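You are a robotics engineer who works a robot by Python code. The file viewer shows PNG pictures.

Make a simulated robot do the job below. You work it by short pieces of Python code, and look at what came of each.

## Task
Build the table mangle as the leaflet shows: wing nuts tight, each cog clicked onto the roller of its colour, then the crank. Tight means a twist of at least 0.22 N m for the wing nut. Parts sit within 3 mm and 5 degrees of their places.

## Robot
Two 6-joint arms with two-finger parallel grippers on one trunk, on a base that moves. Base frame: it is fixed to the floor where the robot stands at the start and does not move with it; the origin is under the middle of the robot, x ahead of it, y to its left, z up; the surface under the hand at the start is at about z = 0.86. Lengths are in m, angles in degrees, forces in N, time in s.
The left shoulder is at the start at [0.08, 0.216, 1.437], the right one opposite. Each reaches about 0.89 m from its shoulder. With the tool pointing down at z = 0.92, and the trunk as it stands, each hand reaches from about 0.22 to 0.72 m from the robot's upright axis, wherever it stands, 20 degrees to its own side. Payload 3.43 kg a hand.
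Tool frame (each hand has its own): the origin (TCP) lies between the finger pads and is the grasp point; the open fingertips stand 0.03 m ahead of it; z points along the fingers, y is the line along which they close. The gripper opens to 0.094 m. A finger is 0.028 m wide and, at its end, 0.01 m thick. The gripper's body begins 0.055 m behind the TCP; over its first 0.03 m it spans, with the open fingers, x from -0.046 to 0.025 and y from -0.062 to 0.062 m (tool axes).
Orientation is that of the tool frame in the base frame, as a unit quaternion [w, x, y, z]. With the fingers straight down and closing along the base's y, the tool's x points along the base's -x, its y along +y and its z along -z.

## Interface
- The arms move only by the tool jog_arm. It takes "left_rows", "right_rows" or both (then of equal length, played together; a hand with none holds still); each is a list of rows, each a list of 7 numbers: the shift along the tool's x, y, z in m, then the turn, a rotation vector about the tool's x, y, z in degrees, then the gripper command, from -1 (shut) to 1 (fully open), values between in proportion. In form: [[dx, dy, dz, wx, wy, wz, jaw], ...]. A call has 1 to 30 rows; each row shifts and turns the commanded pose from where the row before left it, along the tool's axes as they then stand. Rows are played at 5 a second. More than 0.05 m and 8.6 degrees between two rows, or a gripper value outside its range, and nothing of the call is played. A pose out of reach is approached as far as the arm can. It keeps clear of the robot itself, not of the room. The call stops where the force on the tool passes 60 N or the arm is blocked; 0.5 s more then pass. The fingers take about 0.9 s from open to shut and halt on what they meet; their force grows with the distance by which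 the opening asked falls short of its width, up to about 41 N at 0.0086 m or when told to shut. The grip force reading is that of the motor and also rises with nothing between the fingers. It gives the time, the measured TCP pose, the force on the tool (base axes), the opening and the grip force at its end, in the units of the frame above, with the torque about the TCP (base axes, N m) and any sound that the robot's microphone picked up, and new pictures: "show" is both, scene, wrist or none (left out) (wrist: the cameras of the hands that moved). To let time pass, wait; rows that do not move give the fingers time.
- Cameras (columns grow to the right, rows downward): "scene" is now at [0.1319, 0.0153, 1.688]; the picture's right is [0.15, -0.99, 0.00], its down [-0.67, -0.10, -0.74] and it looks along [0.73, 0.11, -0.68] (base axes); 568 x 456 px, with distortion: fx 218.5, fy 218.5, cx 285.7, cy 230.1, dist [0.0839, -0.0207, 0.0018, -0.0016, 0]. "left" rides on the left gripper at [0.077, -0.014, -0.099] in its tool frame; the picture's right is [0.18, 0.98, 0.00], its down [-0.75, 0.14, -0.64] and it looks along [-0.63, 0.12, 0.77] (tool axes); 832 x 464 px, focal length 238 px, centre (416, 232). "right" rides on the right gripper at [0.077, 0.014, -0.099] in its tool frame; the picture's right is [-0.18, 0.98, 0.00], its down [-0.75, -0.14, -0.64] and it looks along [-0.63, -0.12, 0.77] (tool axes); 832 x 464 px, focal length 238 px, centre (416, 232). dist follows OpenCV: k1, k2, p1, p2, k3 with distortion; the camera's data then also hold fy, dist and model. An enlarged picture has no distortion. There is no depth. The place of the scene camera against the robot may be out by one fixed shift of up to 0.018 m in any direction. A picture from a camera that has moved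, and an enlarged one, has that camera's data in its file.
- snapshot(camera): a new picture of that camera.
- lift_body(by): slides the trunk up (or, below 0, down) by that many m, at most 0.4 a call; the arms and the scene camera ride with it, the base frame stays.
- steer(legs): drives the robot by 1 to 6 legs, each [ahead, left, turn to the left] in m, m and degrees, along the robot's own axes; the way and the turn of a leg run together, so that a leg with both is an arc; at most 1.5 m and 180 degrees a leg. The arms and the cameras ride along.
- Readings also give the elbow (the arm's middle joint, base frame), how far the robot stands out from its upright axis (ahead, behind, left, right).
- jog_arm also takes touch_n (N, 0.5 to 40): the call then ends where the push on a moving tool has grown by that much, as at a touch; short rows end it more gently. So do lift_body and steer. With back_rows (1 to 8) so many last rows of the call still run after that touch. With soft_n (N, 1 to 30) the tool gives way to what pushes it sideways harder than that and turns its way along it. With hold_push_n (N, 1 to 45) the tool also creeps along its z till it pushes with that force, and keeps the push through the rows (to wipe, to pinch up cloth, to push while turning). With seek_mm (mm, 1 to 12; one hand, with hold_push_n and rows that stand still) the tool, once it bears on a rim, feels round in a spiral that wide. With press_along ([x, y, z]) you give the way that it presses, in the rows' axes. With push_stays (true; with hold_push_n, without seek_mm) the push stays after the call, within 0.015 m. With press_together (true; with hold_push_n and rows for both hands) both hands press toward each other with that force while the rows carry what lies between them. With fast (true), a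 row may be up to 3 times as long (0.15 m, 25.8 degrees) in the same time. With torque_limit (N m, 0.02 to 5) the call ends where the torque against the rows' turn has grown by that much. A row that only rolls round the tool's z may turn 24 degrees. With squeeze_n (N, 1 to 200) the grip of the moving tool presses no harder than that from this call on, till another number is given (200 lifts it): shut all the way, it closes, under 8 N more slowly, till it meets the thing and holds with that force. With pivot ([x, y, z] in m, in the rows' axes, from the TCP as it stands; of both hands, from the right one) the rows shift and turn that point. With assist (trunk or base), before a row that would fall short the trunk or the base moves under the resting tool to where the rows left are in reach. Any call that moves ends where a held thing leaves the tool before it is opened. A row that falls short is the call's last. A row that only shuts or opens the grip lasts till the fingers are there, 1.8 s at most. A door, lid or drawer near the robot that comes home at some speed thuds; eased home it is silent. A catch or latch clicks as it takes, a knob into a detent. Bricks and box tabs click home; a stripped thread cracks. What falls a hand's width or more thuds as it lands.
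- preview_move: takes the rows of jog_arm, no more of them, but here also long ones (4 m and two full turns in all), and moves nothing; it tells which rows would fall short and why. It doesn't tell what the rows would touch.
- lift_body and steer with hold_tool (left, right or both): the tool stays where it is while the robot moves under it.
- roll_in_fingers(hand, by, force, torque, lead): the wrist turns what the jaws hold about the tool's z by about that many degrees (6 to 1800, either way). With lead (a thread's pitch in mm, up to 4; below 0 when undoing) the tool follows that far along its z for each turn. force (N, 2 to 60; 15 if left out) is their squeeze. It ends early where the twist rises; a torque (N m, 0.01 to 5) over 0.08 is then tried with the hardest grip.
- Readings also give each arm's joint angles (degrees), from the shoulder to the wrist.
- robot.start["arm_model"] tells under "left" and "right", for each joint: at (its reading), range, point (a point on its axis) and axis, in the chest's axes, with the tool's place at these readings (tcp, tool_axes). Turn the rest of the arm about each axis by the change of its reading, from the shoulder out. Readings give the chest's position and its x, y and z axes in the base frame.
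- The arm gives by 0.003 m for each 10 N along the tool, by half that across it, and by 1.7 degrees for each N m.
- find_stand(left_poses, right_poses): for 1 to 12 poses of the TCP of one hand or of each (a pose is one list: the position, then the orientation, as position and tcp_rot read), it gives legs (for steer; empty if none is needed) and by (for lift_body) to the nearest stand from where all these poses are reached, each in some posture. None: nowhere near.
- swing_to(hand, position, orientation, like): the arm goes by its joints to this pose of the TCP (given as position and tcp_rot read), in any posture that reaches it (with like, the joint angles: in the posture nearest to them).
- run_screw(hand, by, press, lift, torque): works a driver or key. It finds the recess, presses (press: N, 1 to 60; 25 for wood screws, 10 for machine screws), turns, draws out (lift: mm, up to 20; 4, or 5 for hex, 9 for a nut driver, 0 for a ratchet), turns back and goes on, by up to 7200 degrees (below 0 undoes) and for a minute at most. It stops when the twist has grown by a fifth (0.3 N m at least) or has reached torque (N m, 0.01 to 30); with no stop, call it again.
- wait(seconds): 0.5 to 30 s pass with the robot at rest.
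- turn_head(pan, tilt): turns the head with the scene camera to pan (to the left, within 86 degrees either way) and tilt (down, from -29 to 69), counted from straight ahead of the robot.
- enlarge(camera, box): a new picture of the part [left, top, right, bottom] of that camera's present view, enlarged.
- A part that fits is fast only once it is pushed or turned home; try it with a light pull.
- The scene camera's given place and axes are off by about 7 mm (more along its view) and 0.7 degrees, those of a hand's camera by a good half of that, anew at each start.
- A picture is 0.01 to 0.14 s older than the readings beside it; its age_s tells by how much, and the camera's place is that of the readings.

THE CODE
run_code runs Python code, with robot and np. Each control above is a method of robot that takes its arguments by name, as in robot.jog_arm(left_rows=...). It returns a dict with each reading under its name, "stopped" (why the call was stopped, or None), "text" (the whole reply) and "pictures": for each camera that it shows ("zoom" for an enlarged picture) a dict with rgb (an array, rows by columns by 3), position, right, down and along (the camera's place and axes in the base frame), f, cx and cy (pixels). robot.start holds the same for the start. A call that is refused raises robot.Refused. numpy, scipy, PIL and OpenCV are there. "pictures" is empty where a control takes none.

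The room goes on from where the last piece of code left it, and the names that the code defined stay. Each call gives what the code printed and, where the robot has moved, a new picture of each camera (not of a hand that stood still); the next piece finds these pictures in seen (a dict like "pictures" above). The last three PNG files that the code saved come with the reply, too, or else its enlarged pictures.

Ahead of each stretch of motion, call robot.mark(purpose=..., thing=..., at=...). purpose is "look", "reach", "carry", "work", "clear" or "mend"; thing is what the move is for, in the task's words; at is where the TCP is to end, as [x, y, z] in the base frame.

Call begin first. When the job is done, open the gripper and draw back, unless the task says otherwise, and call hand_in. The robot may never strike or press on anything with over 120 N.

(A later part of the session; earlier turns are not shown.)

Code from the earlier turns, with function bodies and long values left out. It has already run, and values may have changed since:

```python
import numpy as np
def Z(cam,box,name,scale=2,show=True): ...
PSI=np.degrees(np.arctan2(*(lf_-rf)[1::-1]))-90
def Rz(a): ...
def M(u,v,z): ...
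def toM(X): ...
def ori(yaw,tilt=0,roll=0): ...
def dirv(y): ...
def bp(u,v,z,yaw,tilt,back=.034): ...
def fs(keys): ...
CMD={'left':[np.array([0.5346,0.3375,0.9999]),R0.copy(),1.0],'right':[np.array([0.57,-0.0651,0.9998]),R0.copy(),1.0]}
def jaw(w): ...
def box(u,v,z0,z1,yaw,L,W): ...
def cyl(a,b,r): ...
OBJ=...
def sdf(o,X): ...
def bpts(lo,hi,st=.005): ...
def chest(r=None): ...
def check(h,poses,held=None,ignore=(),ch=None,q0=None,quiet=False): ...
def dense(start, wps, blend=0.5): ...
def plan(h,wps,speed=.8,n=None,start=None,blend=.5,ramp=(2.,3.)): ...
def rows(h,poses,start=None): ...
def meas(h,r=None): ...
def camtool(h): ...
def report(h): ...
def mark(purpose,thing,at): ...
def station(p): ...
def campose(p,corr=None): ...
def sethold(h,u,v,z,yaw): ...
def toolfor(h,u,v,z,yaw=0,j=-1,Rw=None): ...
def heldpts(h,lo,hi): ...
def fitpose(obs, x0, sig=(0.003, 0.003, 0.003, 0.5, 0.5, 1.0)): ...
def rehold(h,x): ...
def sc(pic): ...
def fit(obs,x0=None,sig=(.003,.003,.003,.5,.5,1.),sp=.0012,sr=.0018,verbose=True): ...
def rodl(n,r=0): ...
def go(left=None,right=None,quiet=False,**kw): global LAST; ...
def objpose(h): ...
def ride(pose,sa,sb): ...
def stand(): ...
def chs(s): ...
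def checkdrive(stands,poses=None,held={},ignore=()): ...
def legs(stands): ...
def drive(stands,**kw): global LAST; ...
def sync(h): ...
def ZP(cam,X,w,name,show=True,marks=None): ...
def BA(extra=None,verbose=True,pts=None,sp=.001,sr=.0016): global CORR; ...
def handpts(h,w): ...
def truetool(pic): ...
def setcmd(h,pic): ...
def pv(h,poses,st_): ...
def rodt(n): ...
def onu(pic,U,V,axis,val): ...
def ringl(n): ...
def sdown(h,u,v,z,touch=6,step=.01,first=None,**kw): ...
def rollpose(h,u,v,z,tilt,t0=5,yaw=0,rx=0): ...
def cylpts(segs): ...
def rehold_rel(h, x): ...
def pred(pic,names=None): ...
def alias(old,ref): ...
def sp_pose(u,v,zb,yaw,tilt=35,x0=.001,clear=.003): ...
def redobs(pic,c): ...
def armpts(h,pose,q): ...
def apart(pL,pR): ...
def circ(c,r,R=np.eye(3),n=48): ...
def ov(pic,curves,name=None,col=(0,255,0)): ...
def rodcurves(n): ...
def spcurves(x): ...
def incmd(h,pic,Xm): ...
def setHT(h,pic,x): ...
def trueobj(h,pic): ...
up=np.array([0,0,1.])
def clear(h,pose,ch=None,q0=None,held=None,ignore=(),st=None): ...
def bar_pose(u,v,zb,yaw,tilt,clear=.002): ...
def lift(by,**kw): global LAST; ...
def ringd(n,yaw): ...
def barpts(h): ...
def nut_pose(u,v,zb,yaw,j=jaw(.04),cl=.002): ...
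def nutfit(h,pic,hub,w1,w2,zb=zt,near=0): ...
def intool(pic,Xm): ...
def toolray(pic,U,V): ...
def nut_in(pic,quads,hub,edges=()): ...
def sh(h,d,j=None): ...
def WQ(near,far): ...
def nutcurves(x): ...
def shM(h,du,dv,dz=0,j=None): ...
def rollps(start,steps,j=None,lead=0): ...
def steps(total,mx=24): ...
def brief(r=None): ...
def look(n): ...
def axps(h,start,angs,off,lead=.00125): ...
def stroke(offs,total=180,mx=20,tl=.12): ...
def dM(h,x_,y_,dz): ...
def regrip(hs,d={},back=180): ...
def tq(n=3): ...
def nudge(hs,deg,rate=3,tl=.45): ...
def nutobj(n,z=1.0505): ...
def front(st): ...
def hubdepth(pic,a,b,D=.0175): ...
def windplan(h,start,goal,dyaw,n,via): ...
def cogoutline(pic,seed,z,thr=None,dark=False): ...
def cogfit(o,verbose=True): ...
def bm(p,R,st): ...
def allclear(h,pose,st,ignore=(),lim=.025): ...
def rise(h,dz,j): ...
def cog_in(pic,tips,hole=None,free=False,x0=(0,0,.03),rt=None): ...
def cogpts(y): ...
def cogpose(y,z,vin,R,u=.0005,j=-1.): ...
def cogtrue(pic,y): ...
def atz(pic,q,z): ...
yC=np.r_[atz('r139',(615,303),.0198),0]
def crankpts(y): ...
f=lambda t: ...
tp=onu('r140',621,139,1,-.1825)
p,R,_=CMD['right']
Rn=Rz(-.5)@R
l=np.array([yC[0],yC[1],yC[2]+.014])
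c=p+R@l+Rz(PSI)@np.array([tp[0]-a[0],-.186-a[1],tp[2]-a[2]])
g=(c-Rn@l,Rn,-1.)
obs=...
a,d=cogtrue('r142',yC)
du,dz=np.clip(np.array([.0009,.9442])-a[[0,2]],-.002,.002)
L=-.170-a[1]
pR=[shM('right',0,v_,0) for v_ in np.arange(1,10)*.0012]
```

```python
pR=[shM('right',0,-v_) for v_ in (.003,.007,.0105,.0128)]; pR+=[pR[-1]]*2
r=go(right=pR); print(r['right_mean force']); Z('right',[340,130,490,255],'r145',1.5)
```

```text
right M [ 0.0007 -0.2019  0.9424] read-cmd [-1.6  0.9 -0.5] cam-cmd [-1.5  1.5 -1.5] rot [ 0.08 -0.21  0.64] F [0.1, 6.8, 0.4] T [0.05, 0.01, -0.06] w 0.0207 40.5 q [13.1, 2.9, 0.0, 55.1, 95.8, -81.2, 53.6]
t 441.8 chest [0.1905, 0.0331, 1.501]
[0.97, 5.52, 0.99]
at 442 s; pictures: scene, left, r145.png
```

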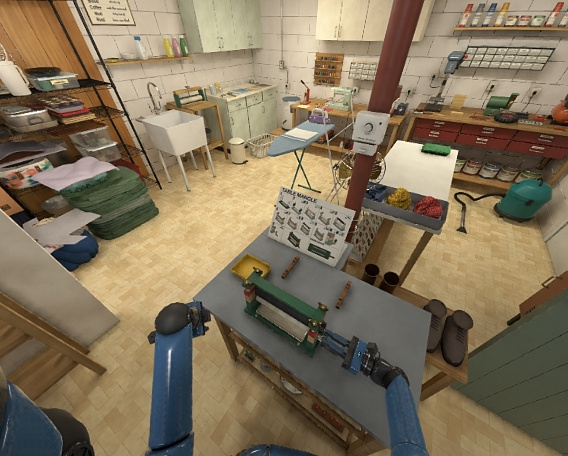

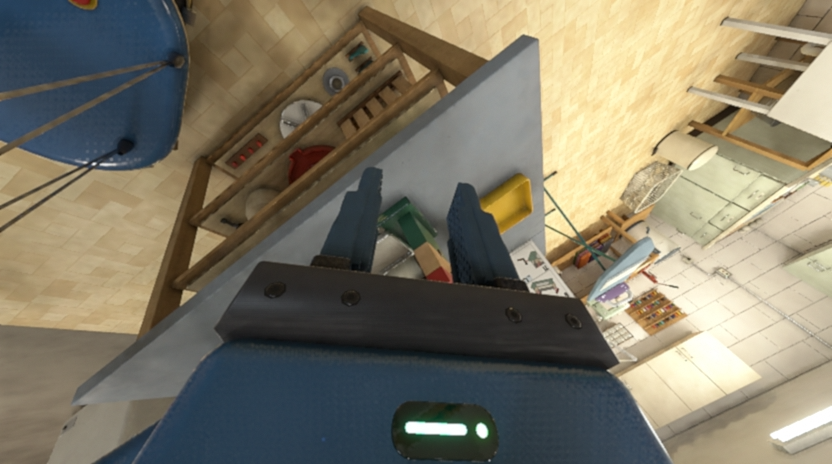

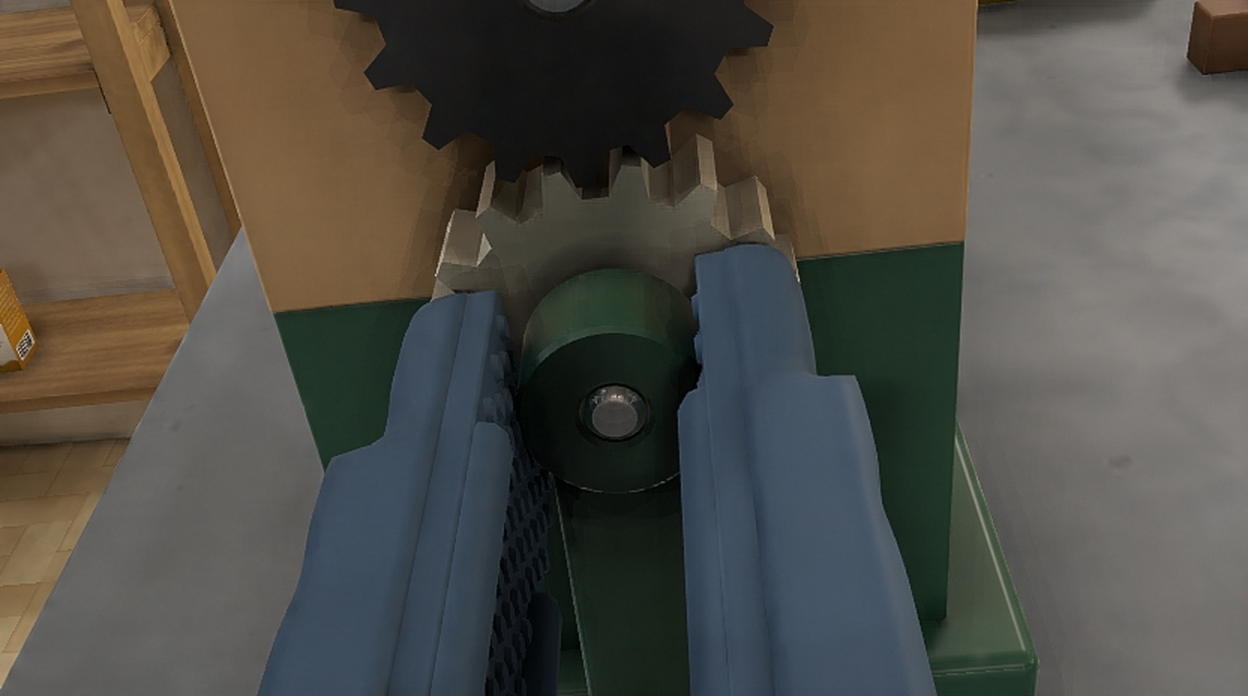

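```python
p,R,_=CMD['right']; o=(p,R,jaw(.05))
OBJ['crankm']=('cyl',np.array([.001,-.168,.881]),np.array([.001,-.235,.881]),.011)
g=(M(-.05,-.33,1.03),ori(76,84,180),jaw(.08))
pR=plan('right',[(p-R[:,2]*.035+up*.004,R,jaw(.06)),g],start=o)
check('right',pR); print(robot.preview_move(right_rows=rows('right',[o]+pR))['text'][:100])
mark('clear','crank',g[0]); r=go(right=[o]+pR)
Z('right',[290,110,540,270],'r146',1.5); Z('scene',[230,265,350,365],'s146',2)
```

```text
right rows 7 min margin (22, 6, [42.0, -21.0, 0.0, 100.0, 83.0, -93.0, 78.0]) end q [42.0, -21.0, 0.0, 100.0, 83.0, -93.0, 78.0] | near: {'fing-cogWm': (14, 0), 'fing-creamS': (18, 0)}
right hand would fall short: row 6, 7, 8 (row 6: the arm would meet the robot's body; short by 0.01 
["right hand out of reach, approached as far as the arm can: row 6 (row 6: the arm would meet the robot's body; short by 0.01 m and 1.0 degrees)"]
right M [-0.0357 -0.3102  1.0082] read-cmd [ 14.9  19.6 -20.9] cam-cmd [ 16.3  18.2 -21.8] rot [ 1.4  -1.23  3.94] F [-0.4, 0.8, -0.4] T [0.02, -0.04, 0.0] w 0.0768 0.0 q [35.1, -16.1, 0.0, 90.8, 85.6, -90.1, 73.9]
t 444.3 chest [0.1895, 0.0324, 1.5013]
at 444 s; pictures: scene, right, r146.png, s146.png
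```

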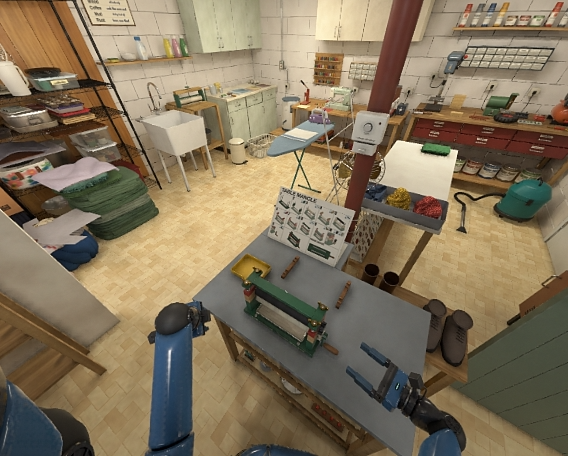

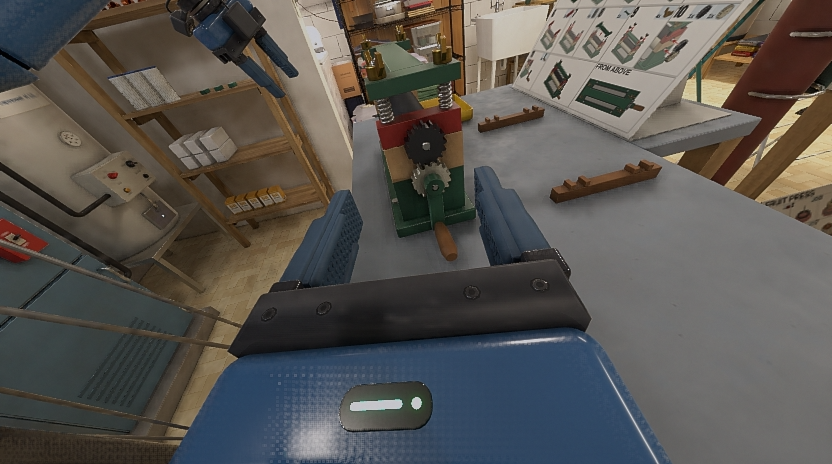

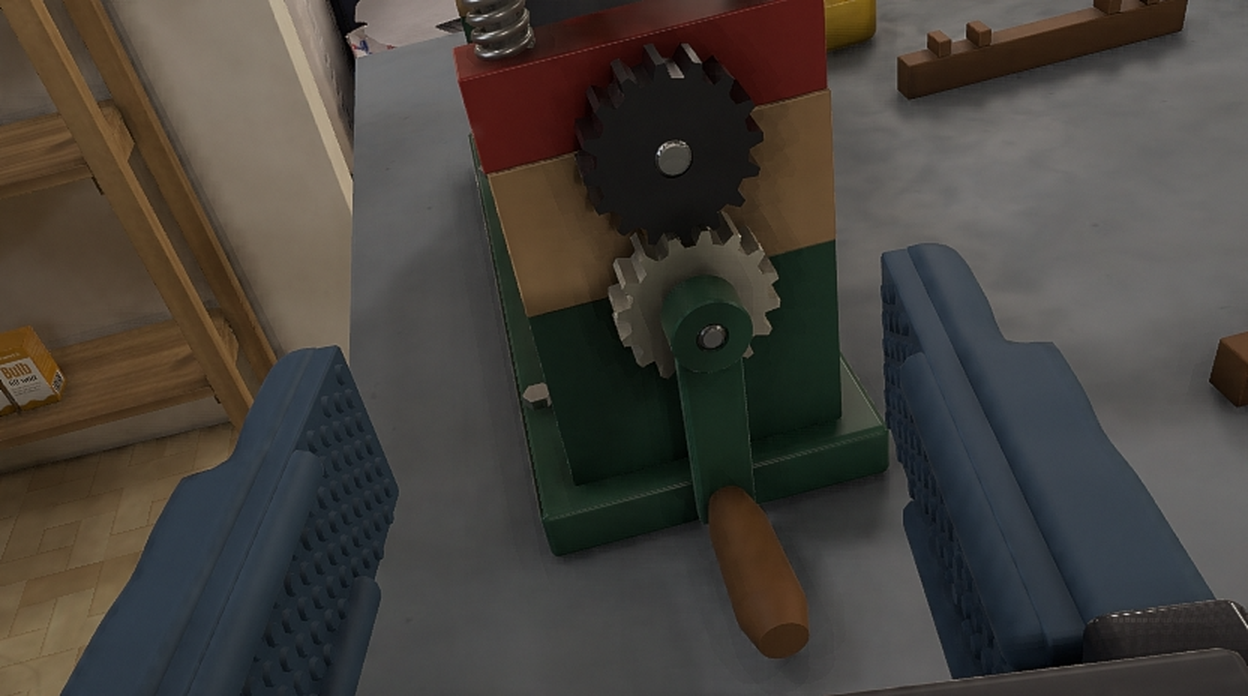

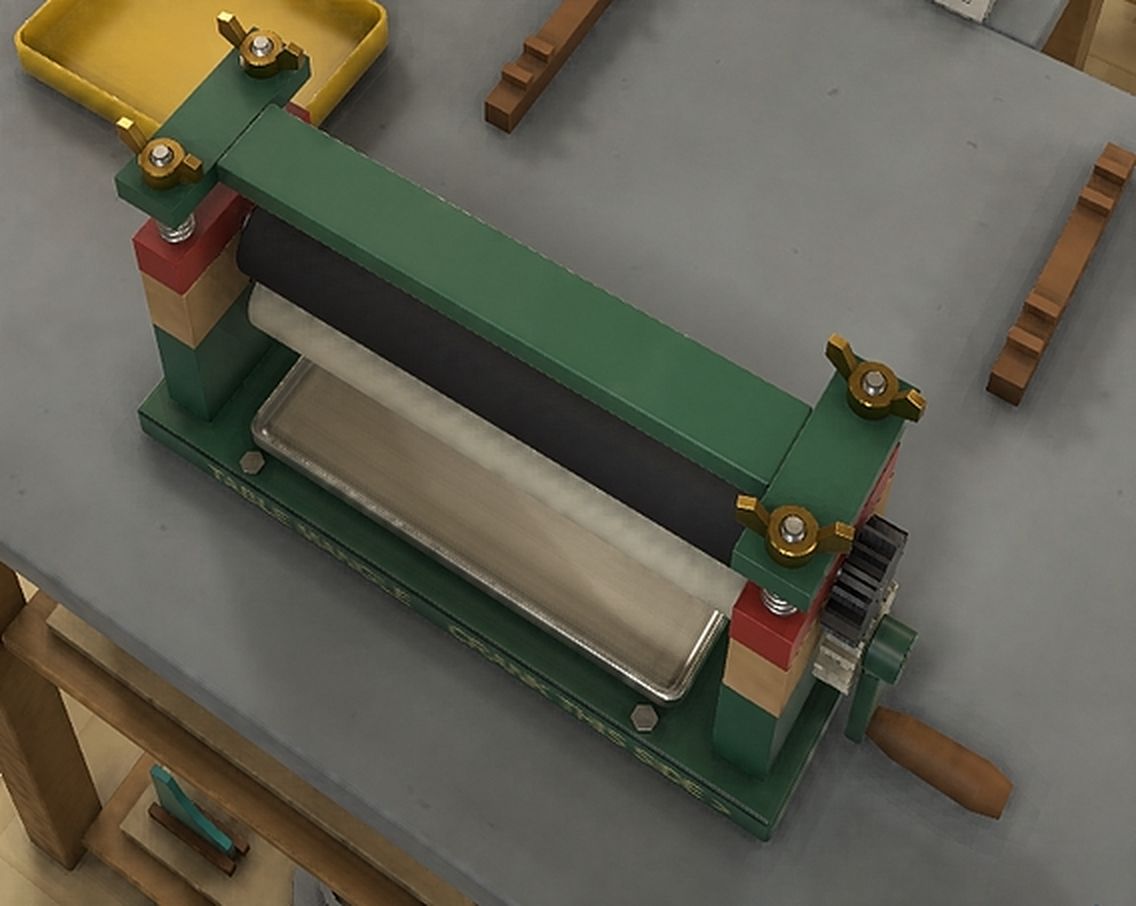

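```python
obs=[('P','rN','r146',459,81,.4),('P','rFb','r146',827,89,.4),('P','rNb','r146',486,174,.4),('P','wFb','r146',835,240,.4),('P','wNb','r146',529,318,.4),('P','gNb','r146',576,485,.5),('P','boltNR','r146',536,393,.5)]
x=fit(obs,sp=.005,sr=.003)
print('black tip',onu('r146',674,159,2,.9863),'cream tip',onu('r146',712,337,2,.9443))
a=onu('r146',712,337,1,-.183); b=onu('r146',785,640,1,-.183+.014-.0658); print(a,b,'crank angle from straight down',np.degrees(np.arctan2(b[0]-a[0],a[2]-b[2])))
Z('right',[340,25,480,135],'r147',1.5); Z('scene',[238,268,290,325],'s147',2); Z('scene',[200,195,480,410],'s148',2)
```

```text
pose [0. 0. 0. 0. 0. 0.] sd [3. 3. 3.] [0.5 0.5 1. ]
 res [-0.1  0.2  0.  -0.5  0.3 -0.  -0.2  0.2  0.4 -0.  -0.3  0.  -0.2  0.2]
  right [0.1 0.2 1.3] [-0.02  0.01  0.03]
black tip [ 0.0001 -0.1676  0.9863] cream tip [ 0.0008 -0.183   0.9443]
[ 0.0008 -0.183   0.9443] [ 0.0004 -0.2348  0.8813] crank angle from straight down -0.4246354668668033
at 444 s; pictures: r147.png, s147.png, s148.png
```

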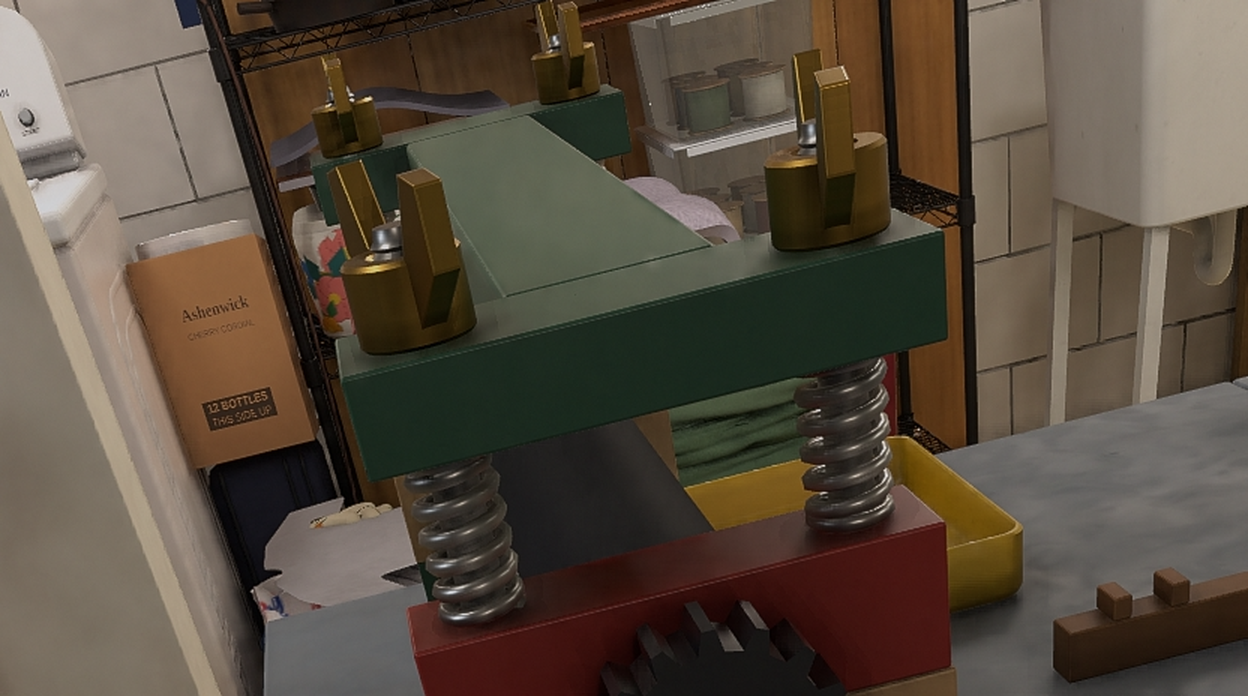

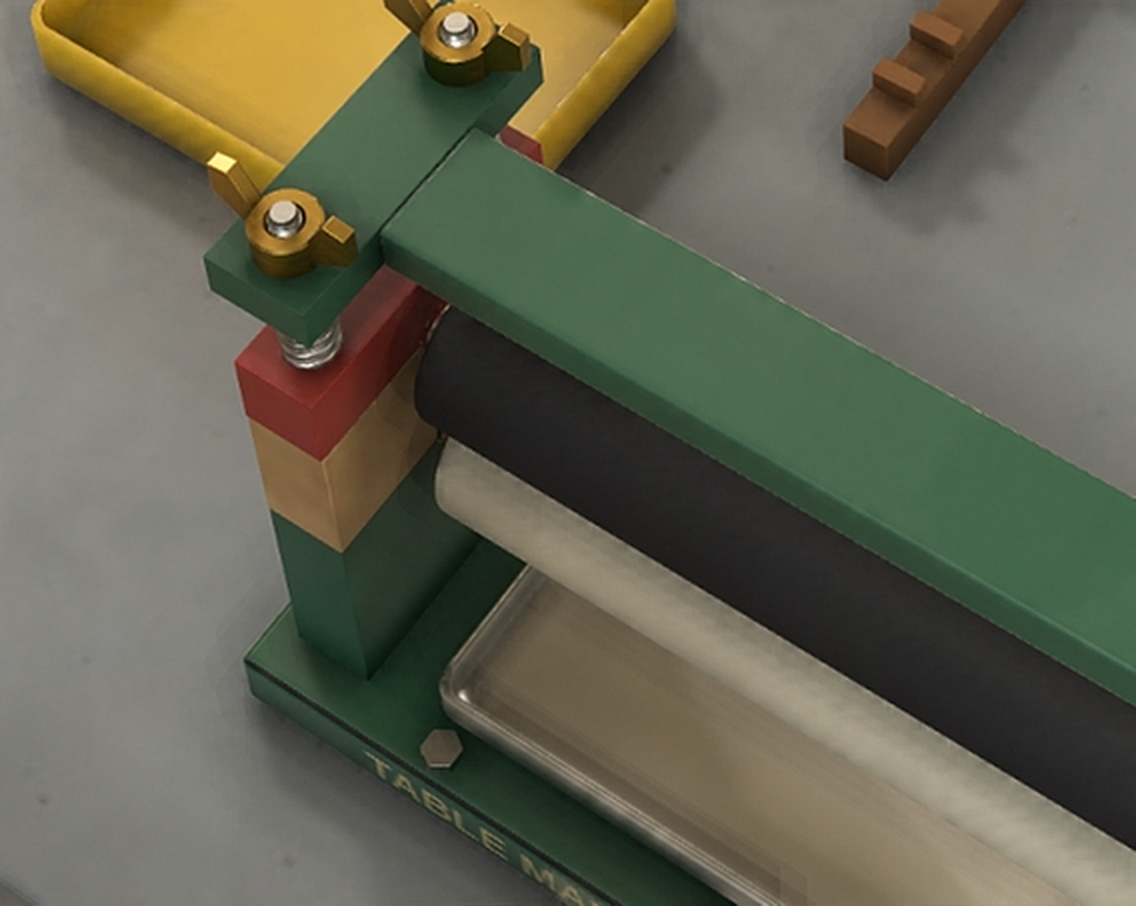

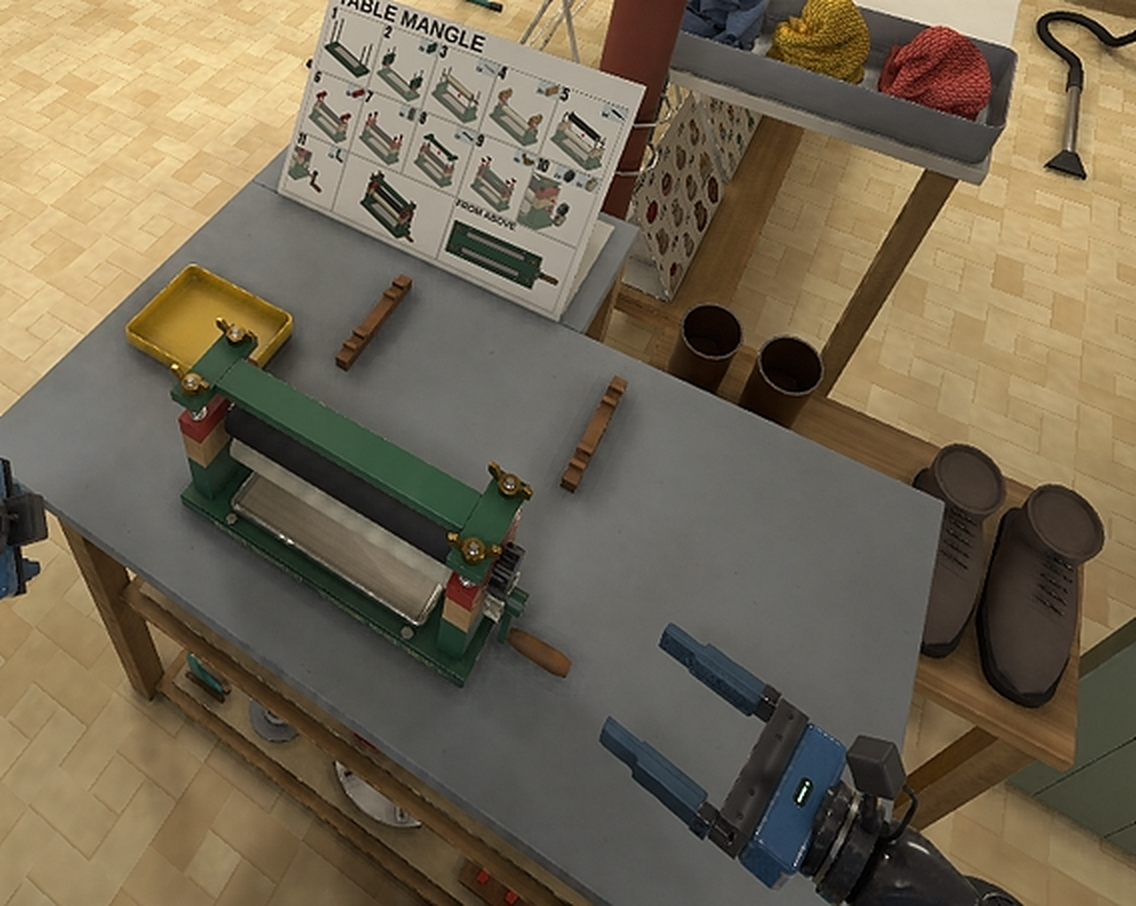

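Request:
hand_in()

```text
Handed in.
```

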